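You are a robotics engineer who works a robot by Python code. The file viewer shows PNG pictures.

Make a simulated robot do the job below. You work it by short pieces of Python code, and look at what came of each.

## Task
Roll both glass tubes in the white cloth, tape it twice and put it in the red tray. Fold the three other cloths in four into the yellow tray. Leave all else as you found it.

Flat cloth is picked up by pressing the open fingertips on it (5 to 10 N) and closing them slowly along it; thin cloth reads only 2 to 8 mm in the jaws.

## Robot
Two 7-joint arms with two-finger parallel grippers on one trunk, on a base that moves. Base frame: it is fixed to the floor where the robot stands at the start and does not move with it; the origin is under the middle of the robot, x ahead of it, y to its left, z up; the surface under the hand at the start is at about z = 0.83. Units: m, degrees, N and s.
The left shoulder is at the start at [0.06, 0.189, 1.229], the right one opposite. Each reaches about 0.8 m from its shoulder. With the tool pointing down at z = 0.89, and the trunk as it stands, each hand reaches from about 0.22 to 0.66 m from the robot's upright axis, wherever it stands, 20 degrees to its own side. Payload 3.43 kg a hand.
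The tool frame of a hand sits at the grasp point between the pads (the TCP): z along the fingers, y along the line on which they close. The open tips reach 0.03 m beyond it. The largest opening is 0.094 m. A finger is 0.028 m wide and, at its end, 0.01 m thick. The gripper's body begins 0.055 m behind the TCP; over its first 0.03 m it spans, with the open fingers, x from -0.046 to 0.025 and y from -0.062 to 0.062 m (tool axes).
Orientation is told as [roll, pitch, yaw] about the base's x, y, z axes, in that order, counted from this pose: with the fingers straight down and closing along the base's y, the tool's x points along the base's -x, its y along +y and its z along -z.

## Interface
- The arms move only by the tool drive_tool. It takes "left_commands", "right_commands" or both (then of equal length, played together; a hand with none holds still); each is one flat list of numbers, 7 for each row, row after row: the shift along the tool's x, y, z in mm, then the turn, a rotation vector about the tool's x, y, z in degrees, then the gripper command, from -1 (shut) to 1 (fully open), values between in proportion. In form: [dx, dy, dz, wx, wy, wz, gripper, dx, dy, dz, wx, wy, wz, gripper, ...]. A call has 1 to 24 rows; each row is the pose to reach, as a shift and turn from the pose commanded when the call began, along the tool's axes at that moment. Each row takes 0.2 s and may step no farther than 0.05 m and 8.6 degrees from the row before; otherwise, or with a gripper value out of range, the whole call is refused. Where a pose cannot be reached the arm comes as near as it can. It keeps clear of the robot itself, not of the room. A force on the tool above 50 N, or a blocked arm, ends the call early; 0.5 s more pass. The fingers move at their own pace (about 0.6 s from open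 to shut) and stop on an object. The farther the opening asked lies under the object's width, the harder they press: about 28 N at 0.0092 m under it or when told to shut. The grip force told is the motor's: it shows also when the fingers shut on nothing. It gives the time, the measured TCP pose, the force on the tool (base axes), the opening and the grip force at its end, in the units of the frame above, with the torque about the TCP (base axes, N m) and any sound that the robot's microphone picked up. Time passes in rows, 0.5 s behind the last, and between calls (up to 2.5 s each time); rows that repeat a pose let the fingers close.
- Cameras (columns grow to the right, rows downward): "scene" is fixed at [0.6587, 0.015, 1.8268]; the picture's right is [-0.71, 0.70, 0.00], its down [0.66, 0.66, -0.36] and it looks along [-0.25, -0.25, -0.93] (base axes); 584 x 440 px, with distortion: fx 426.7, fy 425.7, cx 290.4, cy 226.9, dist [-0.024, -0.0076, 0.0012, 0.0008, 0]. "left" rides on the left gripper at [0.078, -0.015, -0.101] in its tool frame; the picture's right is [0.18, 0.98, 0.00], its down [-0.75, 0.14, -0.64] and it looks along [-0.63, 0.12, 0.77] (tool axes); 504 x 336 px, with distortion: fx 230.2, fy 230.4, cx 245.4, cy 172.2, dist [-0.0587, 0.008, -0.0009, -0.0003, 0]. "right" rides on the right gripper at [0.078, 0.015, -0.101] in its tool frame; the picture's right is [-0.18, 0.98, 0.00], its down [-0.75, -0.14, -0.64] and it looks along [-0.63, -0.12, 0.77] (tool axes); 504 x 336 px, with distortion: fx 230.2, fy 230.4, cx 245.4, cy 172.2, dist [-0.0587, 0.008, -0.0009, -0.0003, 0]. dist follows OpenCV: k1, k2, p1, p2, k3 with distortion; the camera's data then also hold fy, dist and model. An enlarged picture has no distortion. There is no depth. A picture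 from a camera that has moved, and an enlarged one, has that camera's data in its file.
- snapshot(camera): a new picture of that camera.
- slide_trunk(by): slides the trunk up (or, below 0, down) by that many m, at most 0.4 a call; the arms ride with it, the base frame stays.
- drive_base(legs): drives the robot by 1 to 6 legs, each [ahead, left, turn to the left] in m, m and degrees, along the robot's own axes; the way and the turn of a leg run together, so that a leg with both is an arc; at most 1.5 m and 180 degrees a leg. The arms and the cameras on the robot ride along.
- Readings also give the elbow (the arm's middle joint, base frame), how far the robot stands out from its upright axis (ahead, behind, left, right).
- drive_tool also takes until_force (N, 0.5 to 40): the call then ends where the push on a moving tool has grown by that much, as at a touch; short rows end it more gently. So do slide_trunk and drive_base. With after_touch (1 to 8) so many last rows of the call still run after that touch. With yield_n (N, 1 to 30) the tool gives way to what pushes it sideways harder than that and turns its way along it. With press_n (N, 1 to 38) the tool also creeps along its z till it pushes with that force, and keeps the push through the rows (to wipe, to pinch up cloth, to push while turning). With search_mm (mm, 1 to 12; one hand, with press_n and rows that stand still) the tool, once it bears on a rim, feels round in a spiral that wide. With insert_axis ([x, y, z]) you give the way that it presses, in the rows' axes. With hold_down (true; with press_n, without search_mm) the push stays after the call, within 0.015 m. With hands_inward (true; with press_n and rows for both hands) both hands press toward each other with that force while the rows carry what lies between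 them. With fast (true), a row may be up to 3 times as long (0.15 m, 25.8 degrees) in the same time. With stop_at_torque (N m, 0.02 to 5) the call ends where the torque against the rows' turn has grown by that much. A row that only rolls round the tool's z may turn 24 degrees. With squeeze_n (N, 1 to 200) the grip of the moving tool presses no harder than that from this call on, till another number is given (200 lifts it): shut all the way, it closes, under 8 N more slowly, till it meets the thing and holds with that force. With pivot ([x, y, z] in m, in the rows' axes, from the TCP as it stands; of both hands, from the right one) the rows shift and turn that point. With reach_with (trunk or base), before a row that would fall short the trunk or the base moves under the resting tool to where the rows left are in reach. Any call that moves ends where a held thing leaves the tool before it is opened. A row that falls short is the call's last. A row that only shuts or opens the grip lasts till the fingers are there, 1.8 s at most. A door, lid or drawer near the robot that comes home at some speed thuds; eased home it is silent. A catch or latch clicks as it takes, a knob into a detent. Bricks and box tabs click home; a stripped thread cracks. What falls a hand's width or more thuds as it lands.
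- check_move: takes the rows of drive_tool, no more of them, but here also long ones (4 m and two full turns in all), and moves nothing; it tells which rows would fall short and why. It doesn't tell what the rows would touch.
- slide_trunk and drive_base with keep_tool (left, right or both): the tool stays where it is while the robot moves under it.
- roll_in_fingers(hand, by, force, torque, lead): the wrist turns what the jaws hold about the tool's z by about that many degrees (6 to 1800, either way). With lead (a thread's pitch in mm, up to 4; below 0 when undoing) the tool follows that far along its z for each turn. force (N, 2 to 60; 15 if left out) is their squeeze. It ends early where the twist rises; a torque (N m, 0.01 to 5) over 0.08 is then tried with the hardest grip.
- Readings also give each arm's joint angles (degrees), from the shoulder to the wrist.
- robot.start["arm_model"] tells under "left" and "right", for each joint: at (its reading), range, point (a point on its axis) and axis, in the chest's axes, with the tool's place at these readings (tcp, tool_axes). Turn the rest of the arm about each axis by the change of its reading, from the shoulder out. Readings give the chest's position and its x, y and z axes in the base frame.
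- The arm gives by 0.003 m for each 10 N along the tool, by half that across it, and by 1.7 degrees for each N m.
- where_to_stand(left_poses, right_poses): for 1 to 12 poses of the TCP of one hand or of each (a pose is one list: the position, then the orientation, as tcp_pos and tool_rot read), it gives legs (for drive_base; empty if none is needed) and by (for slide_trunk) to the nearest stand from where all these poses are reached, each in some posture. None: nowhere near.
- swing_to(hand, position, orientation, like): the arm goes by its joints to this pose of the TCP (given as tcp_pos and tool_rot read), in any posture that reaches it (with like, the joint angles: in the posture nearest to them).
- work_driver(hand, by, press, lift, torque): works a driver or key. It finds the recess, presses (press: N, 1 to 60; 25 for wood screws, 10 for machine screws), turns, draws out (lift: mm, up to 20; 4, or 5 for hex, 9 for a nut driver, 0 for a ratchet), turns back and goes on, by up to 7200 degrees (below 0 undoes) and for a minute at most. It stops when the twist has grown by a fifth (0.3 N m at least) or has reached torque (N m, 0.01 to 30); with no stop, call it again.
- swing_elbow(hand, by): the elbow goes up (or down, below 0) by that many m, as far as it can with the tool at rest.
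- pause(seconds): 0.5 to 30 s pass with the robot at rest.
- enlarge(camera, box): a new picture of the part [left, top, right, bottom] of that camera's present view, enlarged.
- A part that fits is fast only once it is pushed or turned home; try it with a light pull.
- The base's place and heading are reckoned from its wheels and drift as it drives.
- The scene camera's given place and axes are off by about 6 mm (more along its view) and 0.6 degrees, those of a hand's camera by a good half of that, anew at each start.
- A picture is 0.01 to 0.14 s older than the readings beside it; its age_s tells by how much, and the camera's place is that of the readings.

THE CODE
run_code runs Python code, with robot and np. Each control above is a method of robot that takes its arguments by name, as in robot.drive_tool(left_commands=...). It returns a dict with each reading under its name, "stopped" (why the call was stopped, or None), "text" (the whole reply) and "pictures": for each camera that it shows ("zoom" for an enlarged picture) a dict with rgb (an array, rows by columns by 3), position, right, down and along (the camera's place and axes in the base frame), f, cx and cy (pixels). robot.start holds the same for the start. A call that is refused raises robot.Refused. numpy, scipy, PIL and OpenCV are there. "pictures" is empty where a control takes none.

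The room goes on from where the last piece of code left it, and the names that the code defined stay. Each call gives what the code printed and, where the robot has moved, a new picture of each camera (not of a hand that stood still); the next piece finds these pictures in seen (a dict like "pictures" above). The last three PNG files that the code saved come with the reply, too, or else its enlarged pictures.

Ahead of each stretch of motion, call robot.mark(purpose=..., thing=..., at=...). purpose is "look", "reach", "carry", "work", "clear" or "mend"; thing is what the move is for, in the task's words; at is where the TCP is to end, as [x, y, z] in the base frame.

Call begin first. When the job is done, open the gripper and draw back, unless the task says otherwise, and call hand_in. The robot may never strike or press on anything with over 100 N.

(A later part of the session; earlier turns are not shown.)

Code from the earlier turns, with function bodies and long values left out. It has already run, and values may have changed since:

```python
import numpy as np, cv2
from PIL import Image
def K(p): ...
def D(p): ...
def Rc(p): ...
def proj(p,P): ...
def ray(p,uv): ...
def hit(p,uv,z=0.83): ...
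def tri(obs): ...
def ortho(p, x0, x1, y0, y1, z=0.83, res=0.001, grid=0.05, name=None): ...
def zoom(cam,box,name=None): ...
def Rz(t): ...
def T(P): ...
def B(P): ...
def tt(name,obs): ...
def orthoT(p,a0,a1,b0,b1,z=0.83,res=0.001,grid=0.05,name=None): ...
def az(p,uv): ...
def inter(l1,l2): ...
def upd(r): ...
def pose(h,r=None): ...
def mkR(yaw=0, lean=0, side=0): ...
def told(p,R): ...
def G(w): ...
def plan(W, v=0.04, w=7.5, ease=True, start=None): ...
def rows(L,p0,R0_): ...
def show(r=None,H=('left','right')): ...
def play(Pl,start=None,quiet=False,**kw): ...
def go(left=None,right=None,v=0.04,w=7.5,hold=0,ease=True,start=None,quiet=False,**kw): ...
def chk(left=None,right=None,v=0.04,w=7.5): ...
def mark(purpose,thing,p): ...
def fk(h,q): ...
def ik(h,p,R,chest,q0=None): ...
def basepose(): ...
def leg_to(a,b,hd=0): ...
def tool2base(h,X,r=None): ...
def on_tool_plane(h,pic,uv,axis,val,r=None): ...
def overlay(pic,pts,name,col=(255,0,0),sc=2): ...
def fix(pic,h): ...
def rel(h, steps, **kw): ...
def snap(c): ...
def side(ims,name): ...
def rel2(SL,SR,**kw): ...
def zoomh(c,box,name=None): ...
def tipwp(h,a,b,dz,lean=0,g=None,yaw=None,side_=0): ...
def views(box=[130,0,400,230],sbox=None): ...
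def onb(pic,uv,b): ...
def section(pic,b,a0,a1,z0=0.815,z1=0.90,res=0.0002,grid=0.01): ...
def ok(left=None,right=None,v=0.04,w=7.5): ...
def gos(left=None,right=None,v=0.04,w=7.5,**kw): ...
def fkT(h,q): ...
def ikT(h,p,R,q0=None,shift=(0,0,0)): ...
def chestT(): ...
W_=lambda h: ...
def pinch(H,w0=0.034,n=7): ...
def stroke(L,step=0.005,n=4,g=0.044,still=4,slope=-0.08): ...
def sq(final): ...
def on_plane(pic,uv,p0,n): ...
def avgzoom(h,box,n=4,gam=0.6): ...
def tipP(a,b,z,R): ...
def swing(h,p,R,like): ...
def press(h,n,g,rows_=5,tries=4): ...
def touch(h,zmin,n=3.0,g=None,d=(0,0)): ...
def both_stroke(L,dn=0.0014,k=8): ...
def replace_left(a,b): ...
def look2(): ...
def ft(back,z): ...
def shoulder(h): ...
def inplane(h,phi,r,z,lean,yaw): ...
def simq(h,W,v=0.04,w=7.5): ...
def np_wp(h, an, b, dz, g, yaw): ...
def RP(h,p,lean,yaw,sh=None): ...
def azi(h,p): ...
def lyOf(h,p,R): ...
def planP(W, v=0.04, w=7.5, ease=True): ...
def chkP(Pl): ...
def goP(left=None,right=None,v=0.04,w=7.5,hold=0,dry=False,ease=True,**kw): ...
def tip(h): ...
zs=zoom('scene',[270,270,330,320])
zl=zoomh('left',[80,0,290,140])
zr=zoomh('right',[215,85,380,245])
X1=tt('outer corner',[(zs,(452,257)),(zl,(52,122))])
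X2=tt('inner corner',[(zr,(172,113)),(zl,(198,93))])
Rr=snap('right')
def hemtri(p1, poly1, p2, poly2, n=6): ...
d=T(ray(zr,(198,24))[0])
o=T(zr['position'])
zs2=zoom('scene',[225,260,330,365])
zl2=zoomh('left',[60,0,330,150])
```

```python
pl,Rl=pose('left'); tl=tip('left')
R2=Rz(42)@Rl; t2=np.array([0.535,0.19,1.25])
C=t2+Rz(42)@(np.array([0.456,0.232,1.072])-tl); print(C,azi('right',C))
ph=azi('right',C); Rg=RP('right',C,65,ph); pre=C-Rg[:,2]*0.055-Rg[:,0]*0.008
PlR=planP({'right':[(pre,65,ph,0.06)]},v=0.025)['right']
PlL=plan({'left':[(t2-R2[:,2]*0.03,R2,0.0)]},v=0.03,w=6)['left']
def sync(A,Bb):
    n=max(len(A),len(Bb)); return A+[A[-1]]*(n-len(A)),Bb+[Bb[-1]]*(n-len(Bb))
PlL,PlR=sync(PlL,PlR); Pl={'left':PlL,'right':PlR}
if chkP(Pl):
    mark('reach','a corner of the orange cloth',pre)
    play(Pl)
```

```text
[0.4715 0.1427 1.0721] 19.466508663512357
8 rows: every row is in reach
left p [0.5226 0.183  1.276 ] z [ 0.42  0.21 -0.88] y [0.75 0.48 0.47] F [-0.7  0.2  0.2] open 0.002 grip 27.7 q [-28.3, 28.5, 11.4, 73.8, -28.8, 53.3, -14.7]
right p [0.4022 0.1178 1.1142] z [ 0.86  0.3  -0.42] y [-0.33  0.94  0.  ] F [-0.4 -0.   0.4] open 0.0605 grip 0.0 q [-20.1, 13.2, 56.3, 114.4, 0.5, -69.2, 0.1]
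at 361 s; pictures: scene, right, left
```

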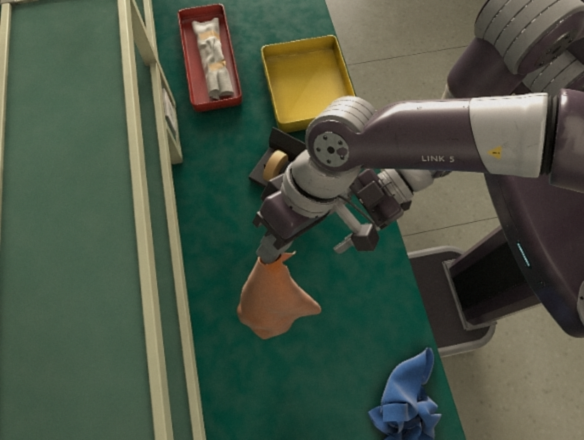

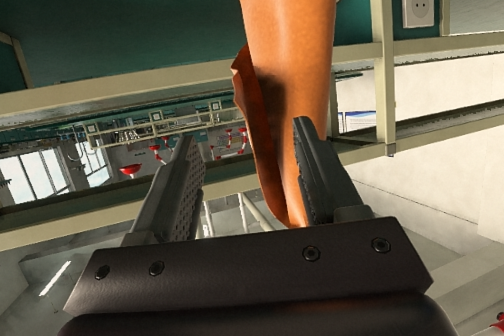

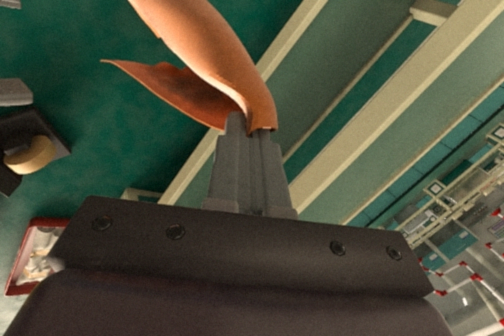

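```python
zl=zoomh('left',[0,0,260,170]); zr=zoomh('right',[170,20,340,240])
side([Image.fromarray(zl['rgb']).resize((1008,664)),Image.fromarray(zr['rgb']).resize((1008,664))],'a1.png')
print(proj(zl,B(C))*2,proj(zr,B(C))*2)
```

```text
[404.5499 215.4407] [474.0456 242.5971]
at 362 s; pictures: none, as the robot has not moved
```

```python
side([Image.fromarray(zl['rgb']).resize((756,498)),Image.fromarray(zr['rgb']).resize((756,498))],'a1.png')
```

```text
at 362 s; pictures: a1.png
```

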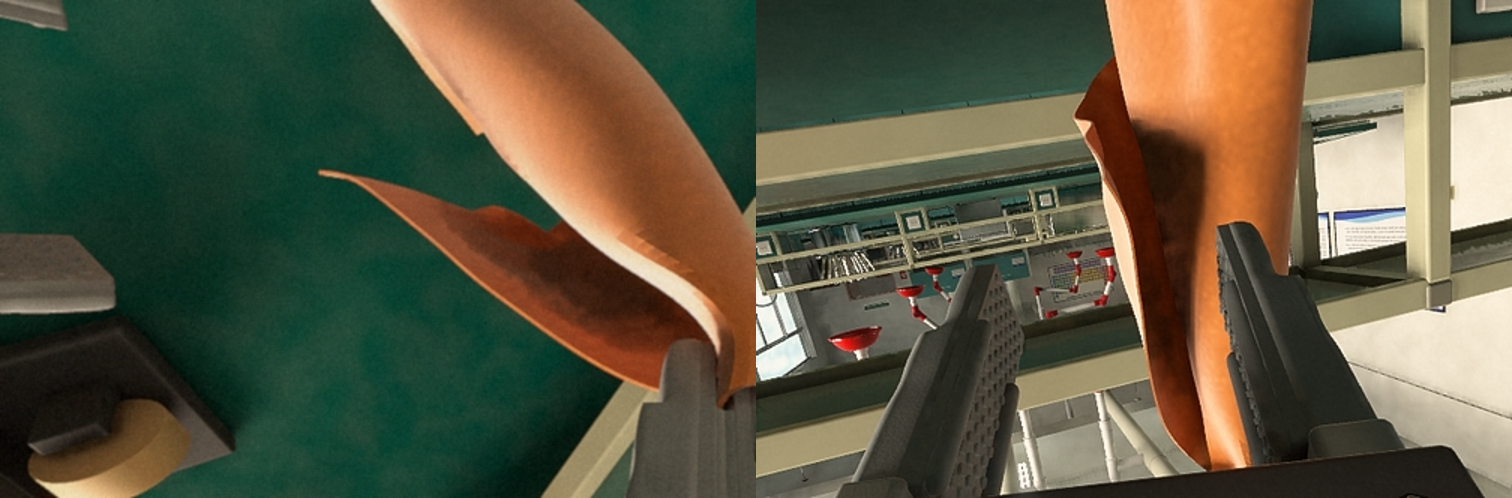

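```python
X=T(tt('corner',[(zl,(319/1.5,172/1.5)),(zr,(335/1.5,122/1.5))]))
p,R=pose('right'); print('in tool',R.T@(X-p))
zr2=zoomh('right',[215,45,275,110]); Image.fromarray(zr2['rgb']).resize((756,498)).save('a1.png')
print('upper');hemtri(zl,[(319/1.5,174/1.5),(355/1.5,183/1.5),(420/1.5,235/1.5),(500/1.5,295/1.5)],zr,[(335/1.5,122/1.5),(345/1.5,165/1.5),(375/1.5,230/1.5),(388/1.5,330/1.5),(405/1.5,420/1.5)],5)
```

```text
corner [0.4796 0.1384 1.05  ] [array([ 0.1, -4.3]), array([-3.7,  2.1])]
in tool [ 0.0248 -0.0063  0.0994]
upper
[213. 116.] [0.473 0.148 1.095] 0.3
[246. 129.] [0.488 0.152 1.1  ] 0.5
[275. 152.] [0.498 0.154 1.121] 0.1
[304. 175.] [0.508 0.157 1.141] 0.4
[333. 197.] [0.518 0.16  1.16 ] 0.6
at 362 s; pictures: a1.png
```

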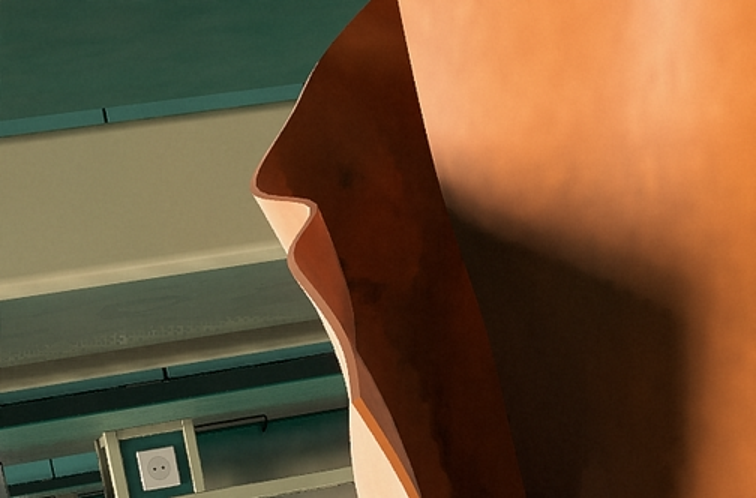

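```python
X=T(tt('corner',[(zl,(319/1.5,172/1.5)),(zr2,(355/1.5,401/1.5))]))
print('in tool',R.T@(X-p))
print('lower');hemtri(zl,[(319/1.5,171/1.5),(355/1.5,175/1.5),(410/1.5,190/1.5),(470/1.5,210/1.5)],zr2,[(355/1.5,401/1.5),(350/1.5,350/1.5),(320/1.5,300/1.5),(290/1.5,255/1.5),(315/1.5,210/1.5)],4)
print('upper');hemtri(zl,[(319/1.5,174/1.5),(355/1.5,183/1.5),(420/1.5,235/1.5),(500/1.5,295/1.5)],zr,[(350/1.5,180/1.5),(375/1.5,230/1.5),(388/1.5,330/1.5),(405/1.5,420/1.5)],5)
```

```text
corner [0.4771 0.1415 1.0705] [array([-0.1,  0.3]), array([ 1. , -0.4])]
in tool [ 0.0067 -0.0025  0.0895]
lower
[213. 114.] [0.477 0.142 1.069] 0.2
[247. 119.] [0.497 0.144 1.049] 0.3
[280. 129.] [0.516 0.149 1.045] 0.3
[313. 140.] [0.538 0.154 1.043] 0.1
upper
[213. 116.] [0.473 0.148 1.094] 0.4
[246. 129.] [0.487 0.152 1.1  ] 0.1
[275. 152.] [0.498 0.154 1.121] 0.4
[304. 175.] [0.509 0.157 1.141] 0.4
[333. 197.] [0.518 0.16  1.161] 0.1
at 362 s; pictures: none, as the robot has not moved
```

```python
C=X; ph=azi('right',C); Rg=RP('right',C,62,ph-2); tg=C+Rg@[-0.010,0,0.024]
mark('reach','a corner of the orange cloth',tg-Rg[:,2]*0.03)
goP(right=[(tg-Rg[:,2]*0.035,62,ph-2,0.04),(tg,62,ph-2,0.032)],v=0.025)
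z1=zoomh('left',[0,0,260,170]); z2=zoomh('right',[170,60,320,220])
r=rel('right',[([0,0,0],w) for w in (0.018,0.006,0,0)])
z3=zoomh('left',[0,0,260,170]); z4=zoomh('right',[170,60,320,220])
side([Image.fromarray(z['rgb']).resize((756,498)) for z in (z1,z2)],'a1.png'); side([Image.fromarray(z['rgb']).resize((756,498)) for z in (z3,z4)],'a2.png')
```

```text
5 rows: every row is in reach
right p [0.4762 0.1413 1.0826] z [ 0.83  0.29 -0.47] y [-0.32  0.95  0.03] F [-0.6 -0.2  0.3] open 0.0337 grip 0.1 q [-19.5, 25.9, 49.4, 98.4, -0.1, -55.6, 1.8]
right p [0.4757 0.1414 1.0826] z [ 0.83  0.29 -0.47] y [-0.32  0.95  0.03] F [-0.4 -0.   0.4] open 0.002 grip 28.2 q [-19.5, 25.8, 49.4, 98.5, -0.2, -55.4, 1.9]
at 365 s; pictures: scene, right, a1.png, a2.png
```

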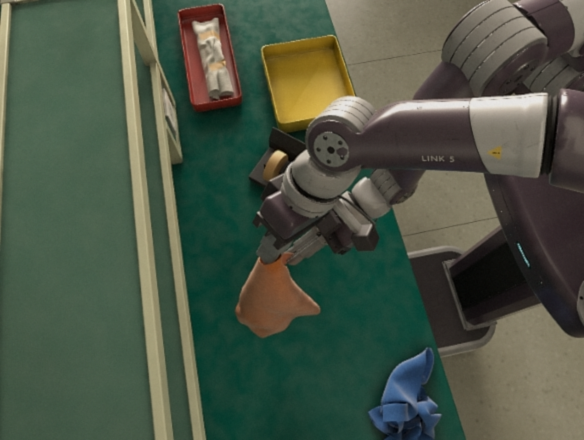

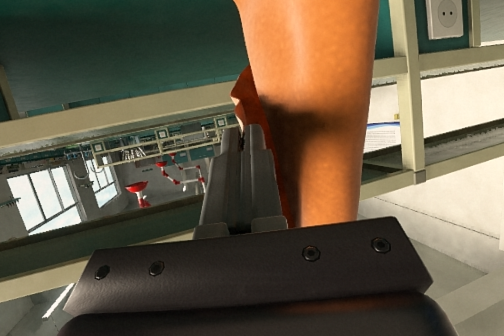

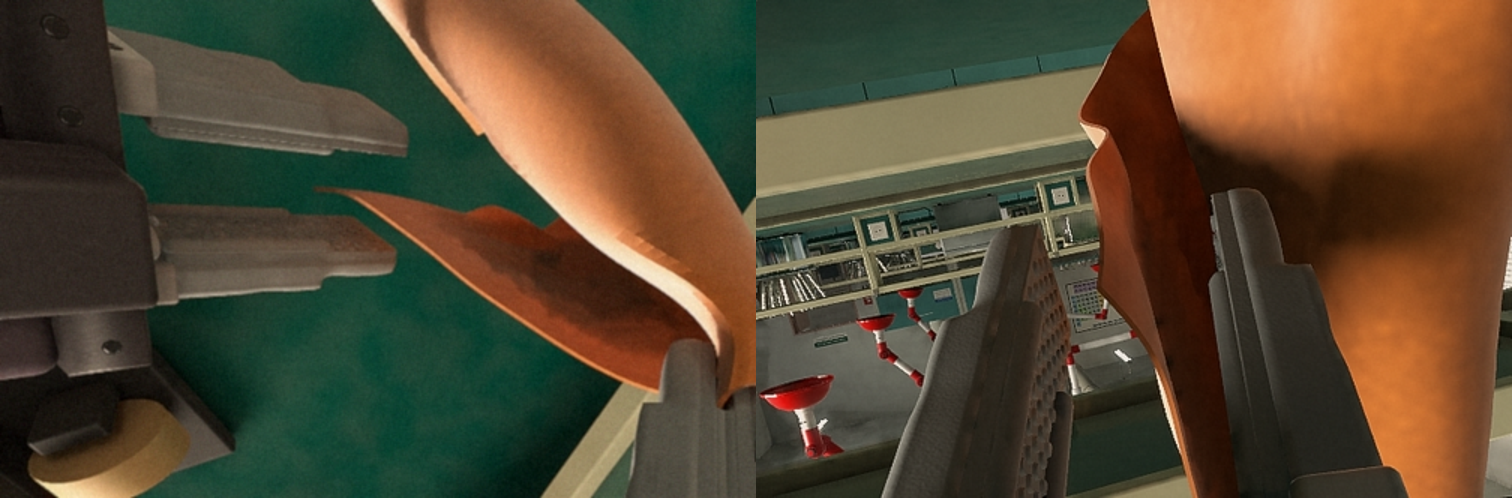

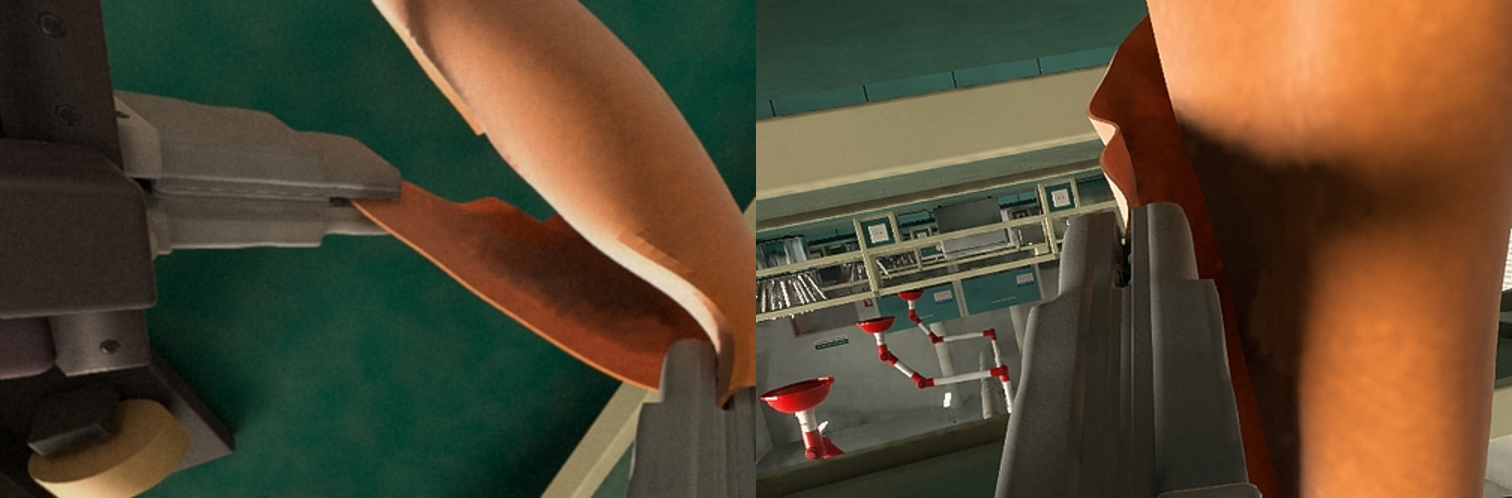

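```python
zl=avgzoom('left',[200,75,300,150],n=2,gam=0.7); zs=zoom('scene',[245,235,305,285])
side([Image.fromarray(zl['rgb']).resize((900,593)),Image.fromarray(zs['rgb'])],'a1.png')
```

```text
at 365 s; pictures: a1.png
```

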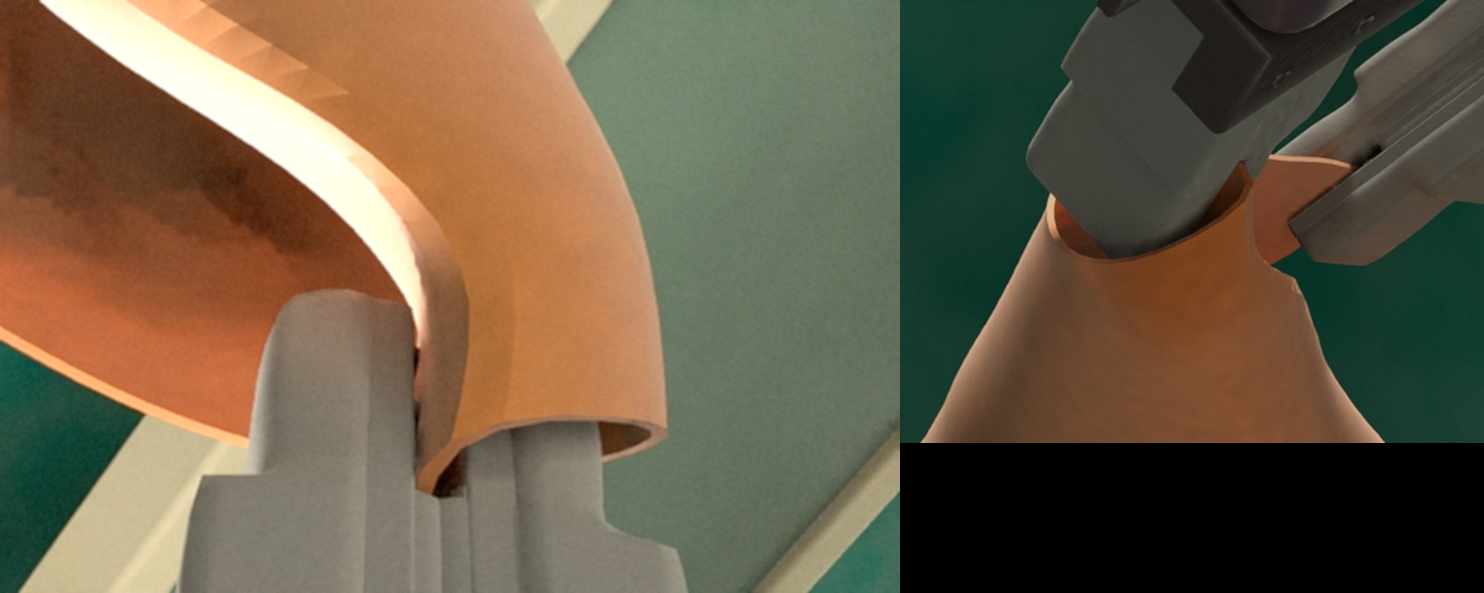

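```python
WR=[((0.505,0.115,1.14),42,55,0),((0.51,0.12,1.21),26,90,0),((0.52,0.15,1.25),26,100,0),((0.53,0.19,1.26),27,105,0),((0.53,0.20,1.26),27,105,0)]
WL=[((0.535,0.26,1.20),27,-62,0),((0.52,0.28,1.09),25,-62,0),((0.49,0.31,1.07),30,-55,0.05),((0.42,0.33,1.02),45,-30,0.06),((0.37,0.28,0.98),58,-13,0.06)]
Pl=goP(left=WL,right=WR,v=0.035,dry=True)
for a_,b_ in zip(Pl['left'],Pl['right']): print(round(np.linalg.norm(a_[0]+a_[1][:,2]*0.03-b_[0]-b_[1][:,2]*0.03),3),round(a_[2],3),end=' | ')
```

```text
21 rows: every row is in reach
0.184 0.0 | 0.178 0.0 | 0.172 0.0 | 0.168 0.0 | 0.165 0.0 | 0.161 0.0 | 0.157 0.0 | 0.154 0.0 | 0.157 0.0 | 0.167 0.0 | 0.187 0.0 | 0.214 0.012 | 0.239 0.046 | 0.255 0.054 | 0.269 0.058 | 0.284 0.059 | 0.298 0.06 | 0.31 0.06 | 0.319 0.06 | 0.328 0.06 | 0.332 0.06 |
at 365 s; pictures: scene
```

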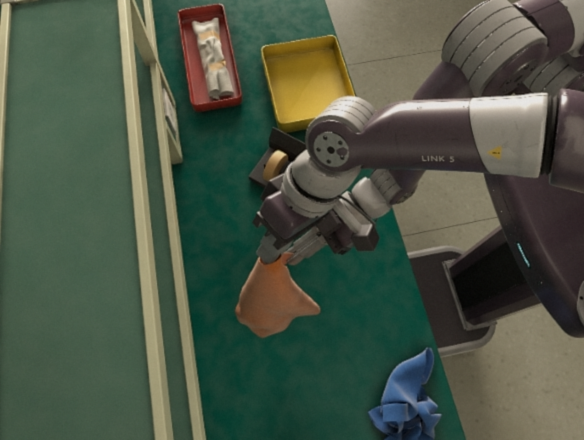

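```python
WR=[((0.505,0.115,1.14),42,55,0),((0.51,0.125,1.205),27,88,0),((0.515,0.14,1.225),26,96,0),((0.53,0.18,1.255),27,105,0),((0.53,0.20,1.26),27,105,0)]
WL=[((0.535,0.26,1.20),27,-62,0),((0.52,0.275,1.11),25,-62,0),((0.505,0.29,1.11),28,-58,0.045),((0.42,0.33,1.06),45,-32,0.06),((0.37,0.28,0.99),58,-13,0.06)]
mark('work','hang the orange cloth from the clean corner',[0.52,0.195,1.287])
goP(left=WL,right=WR,v=0.035)
```

```text
21 rows: every row is in reach
left p [0.3462 0.286  1.0055] z [ 0.83 -0.2  -0.53] y [ 0.23  0.97 -0.  ] F [-0.5  0.   0.4] open 0.0609 grip 0.0 q [-13.2, 32.9, 65.1, 107.5, 0.1, -83.9, 0.3]
right p [0.5168 0.1935 1.2872] z [ 0.42  0.18 -0.89] y [-0.87 -0.21 -0.45] F [-0.1 -0.2  0.1] open 0.002 grip 27.8 q [-23.3, 22.9, 11.2, 81.2, -0.1, 37.4, -81.7]
at 370 s; pictures: scene, right, left
```

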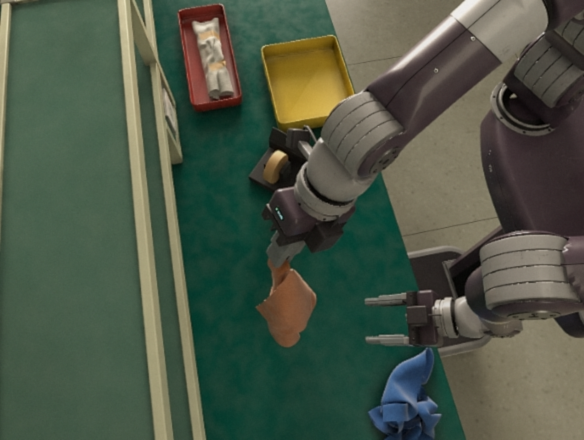

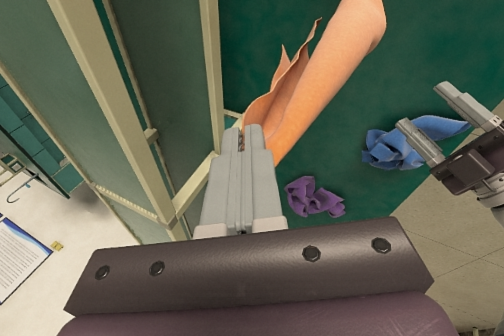

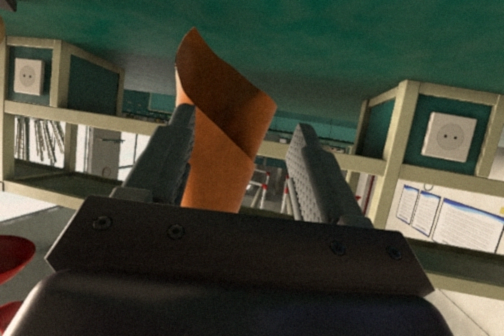

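```python
zs=zoom('scene',[235,255,335,355]); zl=zoomh('left',[130,10,320,220]); zr=zoomh('right',[210,0,400,170])
side([Image.fromarray(zs['rgb']),Image.fromarray(zl['rgb']),Image.fromarray(zr['rgb'])],'a1.png')
side([Image.fromarray(zr['rgb']).resize((756,498)),Image.fromarray(zl['rgb'][::-1,::-1]).resize((756,498))],'a2.png')
```

```text
at 374 s; pictures: a1.png, a2.png
```

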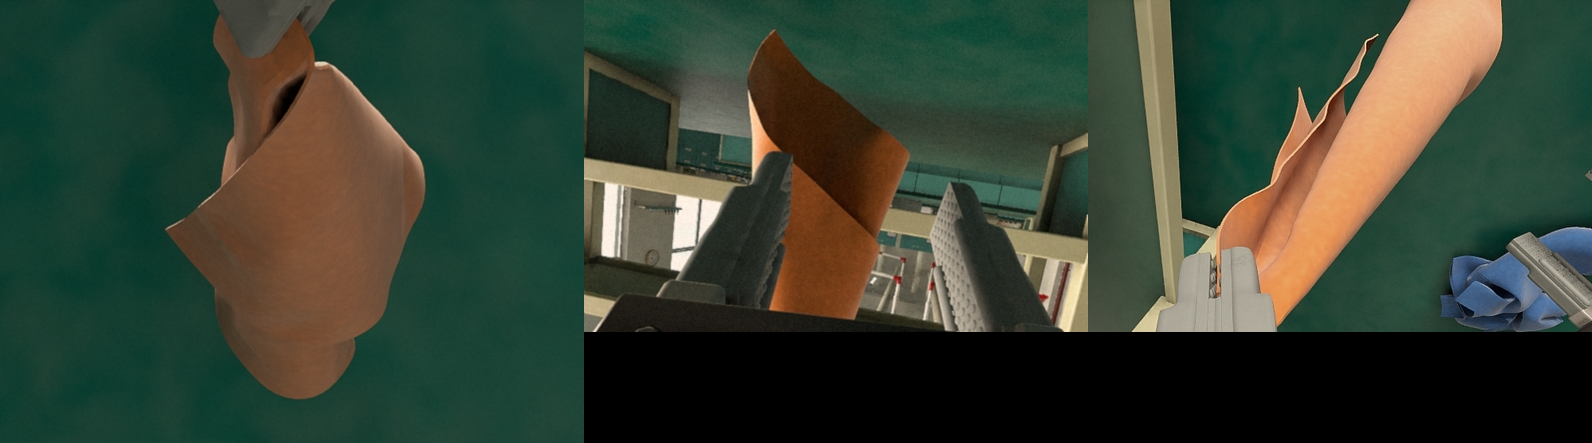

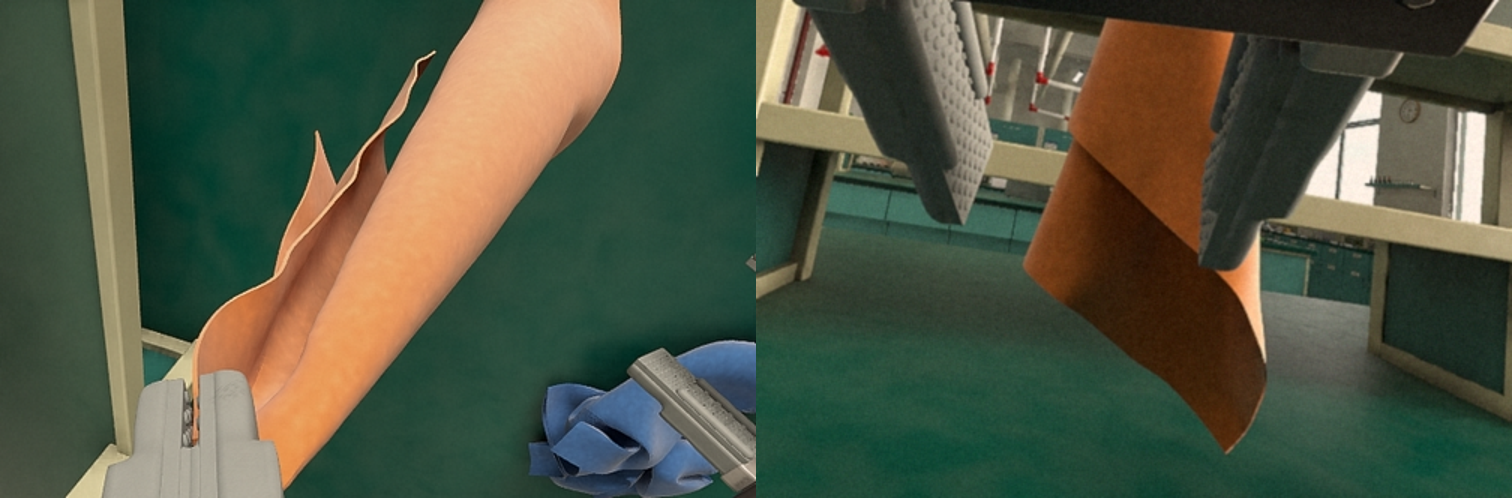

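```python
OFF=np.array([-0.006,0.003,0.0])
def sc(z): q=dict(z); q['position']=z['position']+B(OFF); return q
zsA=sc(zs)
K1=T(tt('K1',[(zsA,(165,230)),(zr,(318/1.5,131/1.5))])); g=tip('right'); print(g,np.linalg.norm(K1-g))
d=T(ray(zr,(435/1.5,52/1.5))[0]); o=T(zr['position'])
for t in (0.36,0.40,0.43,0.46): X=o+d*t; print('K2?',X.round(3),round(np.linalg.norm(X-g),3),proj(zl,B(X)).round(),proj(zsA,B(X)).round())
d=T(ray(zl,(772-584,30))[0]); o=T(zl['position'])
for t in (0.28,0.31,0.34,0.37): X=o+d*t; print('bottom?',X.round(3),round(np.linalg.norm(X-g),3))
print('upper'); hemtri(zr,[(318/1.5,131/1.5),(314/1.5,170/1.5),(295/1.5,215/1.5),(275/1.5,272/1.5)],zsA,[(165,230),(215,193),(265,145),(300,95),(318,65)],5)
print('lower'); hemtri(zr,[(318/1.5,131/1.5),(335/1.5,180/1.5)],zsA,[(165,230),(215,290),(225,330)],3)
print(T(zr['position']),T(zs['position']))
```

```text
K1 [0.5746 0.2176 1.0278] [array([-6.8, -1.6]), array([3.4, 2.3])]
[0.5294 0.1989 1.2605] 0.23779199249820476
K2? [0.533 0.18  1.017] 0.245 [196. 219.] [238. 129.]
K2? [0.539 0.189 0.978] 0.283 [213. 180.] [233. 171.]
K2? [0.543 0.196 0.949] 0.311 [226. 150.] [230. 201.]
K2? [0.547 0.204 0.921] 0.34 [239. 120.] [227. 229.]
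bottom? [0.454 0.189 0.89 ] 0.378
bottom? [0.479 0.177 0.879] 0.385
bottom? [0.505 0.165 0.868] 0.395
bottom? [0.53  0.153 0.857] 0.407
upper
[212.  87.] [0.575 0.218 1.028] 14.1
[209. 112.] [0.569 0.223 1.054] 0.4
[200. 135.] [0.566 0.227 1.081] 0.2
[192. 158.] [0.562 0.231 1.107] 0.1
[183. 181.] [0.558 0.234 1.13 ] 0.4
lower
[212.  87.] [0.575 0.218 1.028] 14.1
[218. 104.] [0.569 0.224 1.034] 0.2
[223. 120.] [0.563 0.235 1.033] 0.1
[0.4844 0.0939 1.3629] [0.5445 0.371  1.8268]
at 374 s; pictures: none, as the robot has not moved
```

```python
zs1=zoom('scene',[262,240,302,295]); zr1=zoomh('right',[215,70,325,190])
side([Image.fromarray(zs1['rgb']).resize((876,664)),Image.fromarray(zr1['rgb']).resize((756,498))],'a1.png')
for z in (1.26,1.22,1.18,1.14): print(z,proj(sc(zs1),B([0.529,0.199,z]))*1.5)
```

```text
1.26 [311.8829 197.2337]
1.22 [325.3751 293.0088]
1.18 [337.3539 378.0405]
1.14 [348.0603 454.0404]
at 376 s; pictures: a1.png
```

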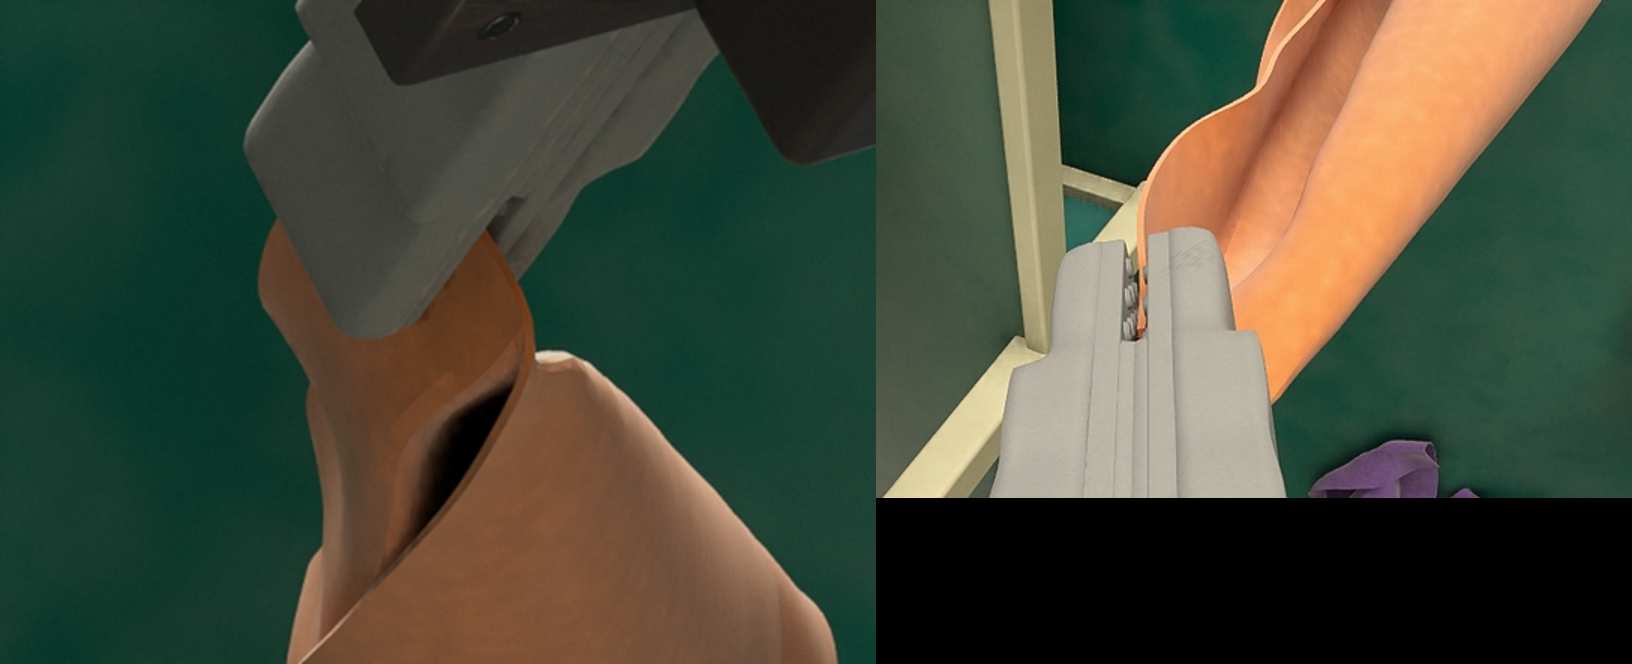

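```python
WR=[((0.535,0.22,1.26),26,-42,0)]
WL=[((0.40,0.245,1.05),60,-186,0.05)]
mark('reach','the next corner of the orange cloth',[0.375,0.25,1.065])
goP(left=WL,right=WR,v=0.03,w=8)
```

```text
23 rows: every row is in reach
left p [0.3757 0.2522 1.065 ] z [ 0.82 -0.26 -0.5 ] y [-0.2  -0.96  0.18] F [-0.6  0.1  0.1] open 0.0491 grip 0.1 q [-17.1, 22.3, 56.8, 115.6, -0.3, -74.7, -168.5]
right p [0.5231 0.2148 1.2867] z [ 0.4   0.19 -0.9 ] y [0.58 0.71 0.4 ] F [-0.5 -0.3 -0.2] open 0.002 grip 28.1 q [-25.1, 26.4, 10.8, 75.4, -0.1, 41.2, 66.8]
at 381 s; pictures: scene, right, left
```

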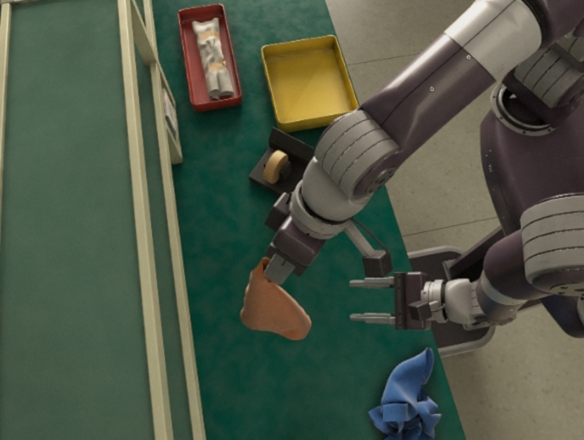

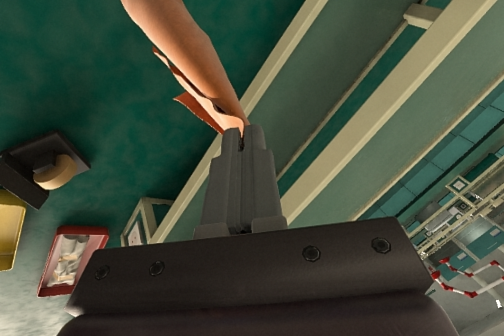

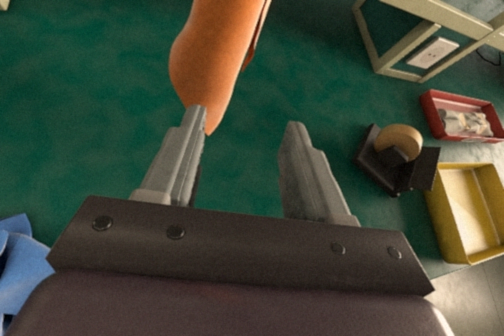

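```python
zs=zoom('scene',[225,245,325,345]); zl=zoomh('left',[140,0,340,150]); zr=zoomh('right',[110,0,290,150])
side([Image.fromarray(zr['rgb']).resize((756,498)),Image.fromarray(zl['rgb']).resize((756,498))],'a2.png')
Image.fromarray(zs['rgb']).save('a1.png')
```

```text
at 384 s; pictures: a2.png, a1.png
```

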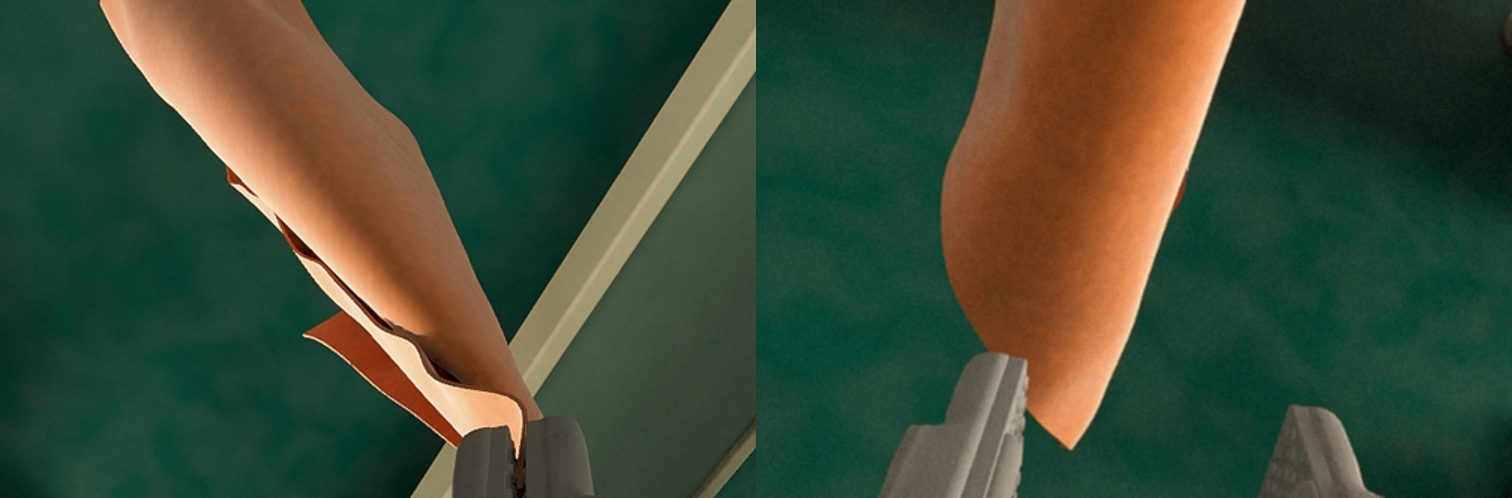

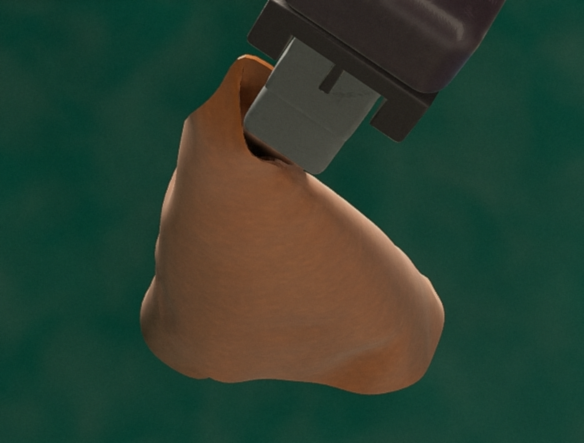

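```python
def onray(pic,uv,g,L):
    d=T(ray(pic,uv)[0]); o=T(pic['position']); b_=d@(o-g); t=-b_+np.sqrt(b_**2-((o-g)@(o-g)-L*L)); return o+d*t
g=tip('right'); Lp=snap('left')
K1=onray(zr,(304/1.5,335/1.5),g,0.238); print(g,K1,proj(Lp,B(K1)),proj(zl,B(K1))*1.5)
K2=onray(zr,(230/1.5,178/1.5),g,0.305); print(K2,proj(zl,B(K2))*1.5)
print(onray(zr,(342/1.5,312/1.5),g,0.24),onray(zr,(400/1.5,405/1.5),g,0.13))
print(T(zl['position']))
for uv in ((1073-756,449),(945-756,220),(1240-756,5),(995-756,5)):
    print(uv,T(hit(zl,np.array(uv)/1.5,0.87)).round(3),T(hit(zl,np.array(uv)/1.5,0.95)).round(3),T(hit(zl,np.array(uv)/1.5,1.03)).round(3))
```

```text
[0.5351 0.2204 1.2598] [0.5738 0.1529 1.0348] [302.9751   3.606 ] [584.2504  16.7929]
[0.5381 0.185  0.9568] [423.1529 250.0454]
[0.5864 0.17   1.0308] [0.5721 0.1787 1.1423]
[0.336  0.2961 1.1798]
(317, 449) [0.49  0.212 0.87 ] [0.45  0.233 0.95 ] [0.411 0.255 1.03 ]
(189, 220) [0.612 0.268 0.87 ] [0.541 0.276 0.95 ] [0.469 0.283 1.03 ]
(484, 5) [0.826 0.073 0.87 ] [0.699 0.131 0.95 ] [0.573 0.188 1.03 ]
(239, 5) [0.767 0.238 0.87 ] [0.655 0.253 0.95 ] [0.544 0.268 1.03 ]
at 384 s; pictures: none, as the robot has not moved
```

```python
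WR=[((0.535,0.24,1.26),25,-108,0)]
WL=[((0.41,0.235,1.075),60,-187,0.045)]
mark('reach','the next corner of the orange cloth',[0.385,0.24,1.09])
goP(left=WL,right=WR,v=0.03,w=7.5)
```

```text
10 rows: every row is in reach
left p [0.3858 0.244  1.0903] z [ 0.82 -0.27 -0.5 ] y [-0.22 -0.96  0.17] F [-0.7  0.2  0.2] open 0.046 grip 0.1 q [-17.8, 17.8, 52.9, 118.7, -0.3, -69.2, -168.8]
right p [0.5241 0.2347 1.287 ] z [ 0.38  0.18 -0.91] y [ 0.89 -0.35  0.3 ] F [-0.2 -0.5  0. ] open 0.002 grip 27.9 q [-27.0, 29.5, 9.6, 71.3, -0.6, 44.8, 135.7]
at 386 s; pictures: scene, right, left
```

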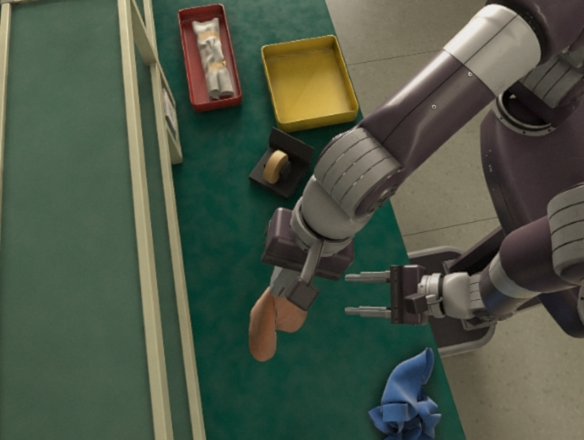

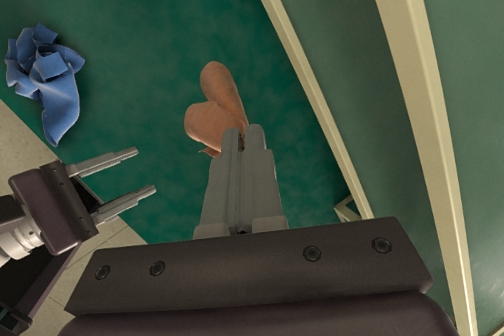

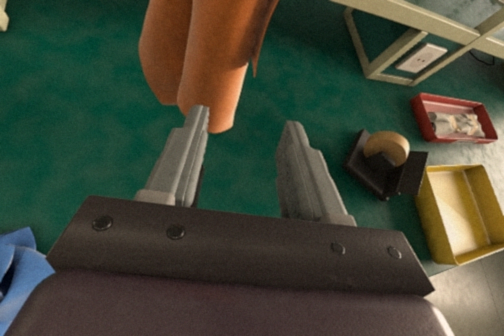

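```python
zs=zoom('scene',[225,245,335,355]); zl=zoomh('left',[140,0,340,150]); zr=zoomh('right',[110,0,330,170])
side([Image.fromarray(zr['rgb']).resize((756,498)),Image.fromarray(zl['rgb']).resize((756,498))],'a2.png')
Image.fromarray(zs['rgb']).save('a1.png')
```

```text
at 388 s; pictures: a2.png, a1.png
```

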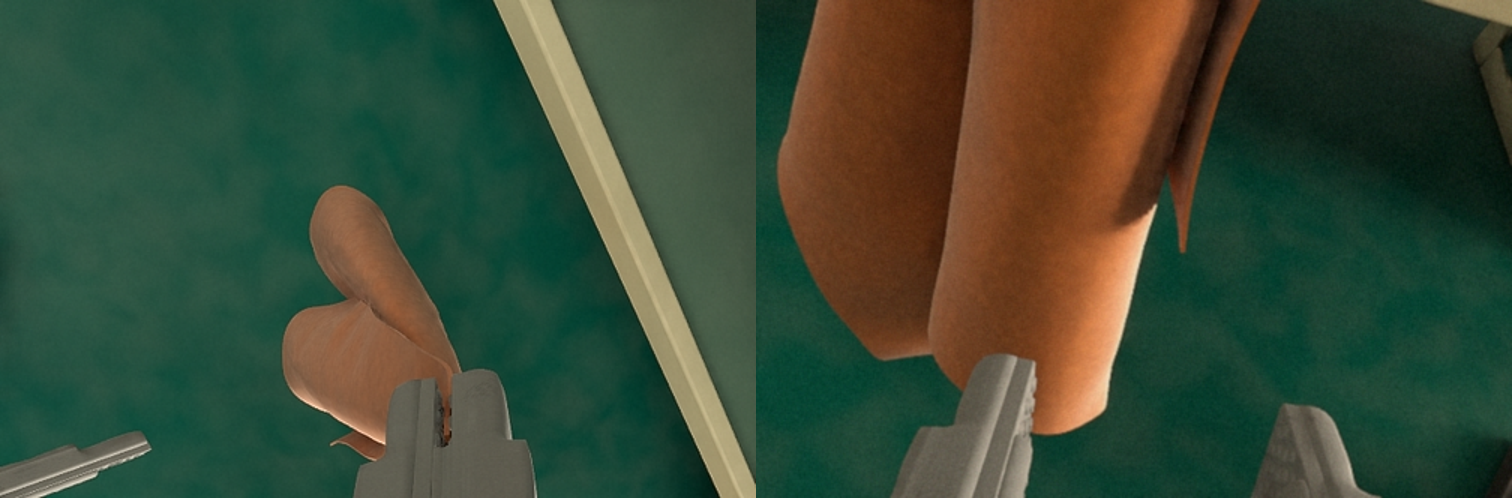

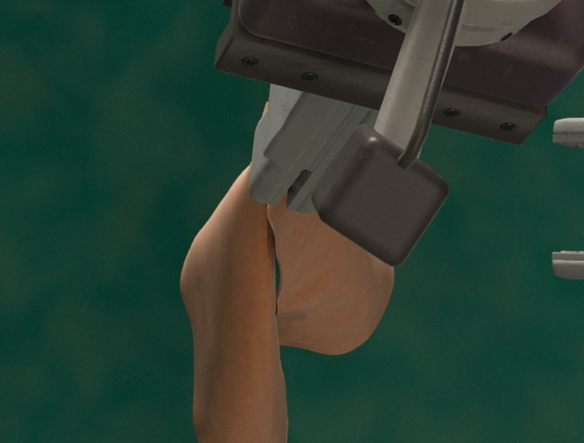

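```python
zr2=zoomh('right',[185,125,240,175]); zl2=zoomh('left',[220,0,300,90])
K1=T(tt('K1',[(zr,(330/1.5,443/1.5)),(zl,((1183-756)/1.5,252/1.5))])); g=tip('right'); print(g,np.linalg.norm(K1-g),azi('left',K1))
side([Image.fromarray(zr2['rgb']).resize((756,498)),Image.fromarray(zl2['rgb']).resize((756,498))],'a2.png')
```

```text
K1 [0.491  0.202  1.0428] [array([-1. , -2.6]), array([5.3, 1. ])]
[0.5354 0.2402 1.2598] 0.22472208768480909 -19.077680795769766
at 388 s; pictures: a2.png
```

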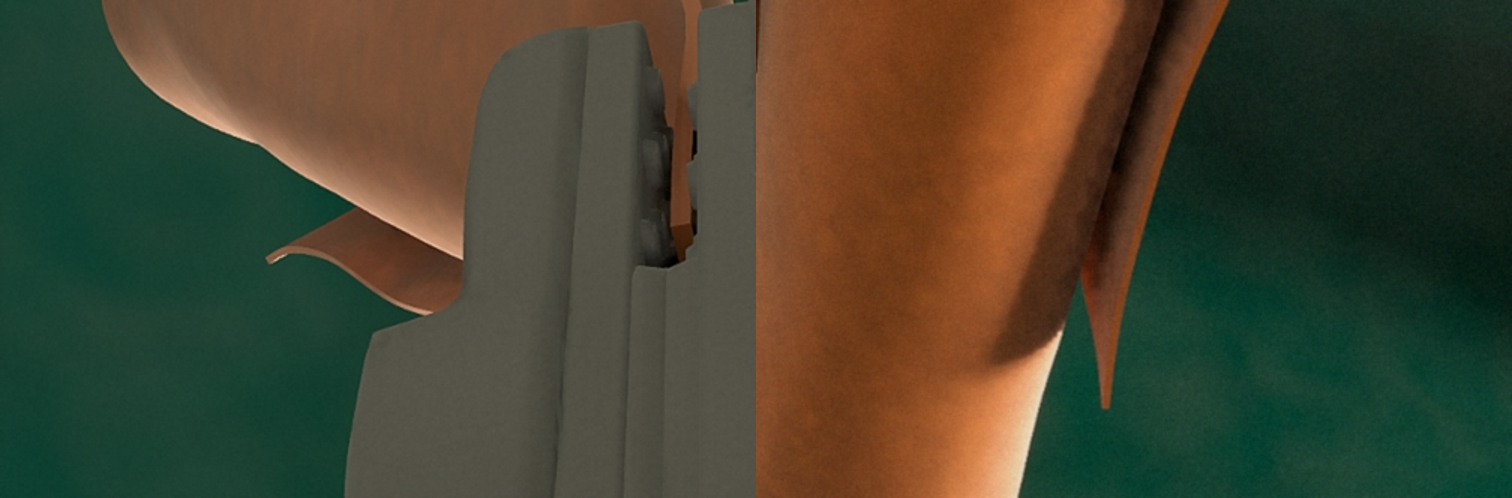

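```python
ob=[(zr2,(267/1.5,261/1.5)),(zl2,((1105-756)/1.5,408/1.5))]
K1=T(tt('K1',ob)); o=T(zl2['position']); d=T(ray(zl2,ob[1][1])[0]); KL=o+d*((K1-o)@d); print('on left ray',KL)
print('lower'); hemtri(zr2,[(267/1.5,258/1.5),(310/1.5,235/1.5),(360/1.5,208/1.5)],zl2,[((1105-756)/1.5,408/1.5),((1095-756)/1.5,340/1.5),((1084-756)/1.5,280/1.5),((1075-756)/1.5,200/1.5)],3)
print('upper'); hemtri(zr2,[(267/1.5,261/1.5),(300/1.5,252/1.5),(340/1.5,265/1.5),(390/1.5,297/1.5),(430/1.5,313/1.5)],zl2,[((1108-756)/1.5,408/1.5),((1122-756)/1.5,300/1.5),((1160-756)/1.5,170/1.5),((1200-756)/1.5,60/1.5),((1228-756)/1.5,0)],4)
for uv in ((130,75),(260,145),(360,207),(460,258)): print('ridge',T(hit(zr2,np.array(uv)/1.5,1.035)).round(3),T(hit(zr2,np.array(uv)/1.5,0.95)).round(3))
print('ridge in left', [ (o+T(ray(zl2,(np.array(uv)-[756,0])/1.5)[0])*t).round(3) for uv,t in (((1050,400),0.23),((1085,270),0.23))])
```

```text
K1 [0.4907 0.2018 1.0431] [array([ -4.3, -11.8]), array([11.1,  2. ])]
on left ray [0.4915 0.2046 1.0423]
lower
[178. 172.] [0.491 0.202 1.043] 27.0
[209. 155.] [0.499 0.198 1.034] 19.2
[240. 139.] [0.507 0.195 1.025] 11.5
upper
[178. 174.] [0.495 0.214 1.107] 0.3
[216. 173.] [0.502 0.21  1.106] 7.7
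[251. 192.] [0.506 0.205 1.104] 41.1
[287. 209.] [0.511 0.2   1.101] 71.5
ridge [0.489 0.234 1.035] [0.482 0.222 0.95 ]
ridge [0.499 0.213 1.035] [0.494 0.197 0.95 ]
ridge [0.507 0.196 1.035] [0.503 0.175 0.95 ]
ridge [0.515 0.179 1.035] [0.514 0.155 0.95 ]
ridge in left [array([0.492, 0.215, 1.042]), array([0.506, 0.212, 1.057])]
at 388 s; pictures: none, as the robot has not moved
```

```python
C=KL; ph=azi('left',C); yw=ph-170; Rg=RP('left',C,55,yw); tg=C+Rg@[0.010,0.008,0.022]
mark('reach','the next corner of the orange cloth',tg-Rg[:,2]*0.03)
goP(left=[(tg-Rg[:,2]*0.037,55,yw,0.024)],v=0.025)
zr2=zoomh('right',[165,115,240,185]); zl2=zoomh('left',[205,60,305,160])
side([Image.fromarray(zr2['rgb']).resize((756,498)),Image.fromarray(zl2['rgb']).resize((756,498))],'a2.png')
```

```text
5 rows: every row is in reach
left p [0.4609 0.2086 1.0771] z [ 0.78 -0.27 -0.57] y [-0.22 -0.96  0.15] F [-0.6 -0.   0.3] open 0.0231 grip 0.1 q [-19.5, 26.2, 43.5, 105.0, 0.6, -50.1, -169.5]
at 390 s; pictures: scene, left, a2.png
```

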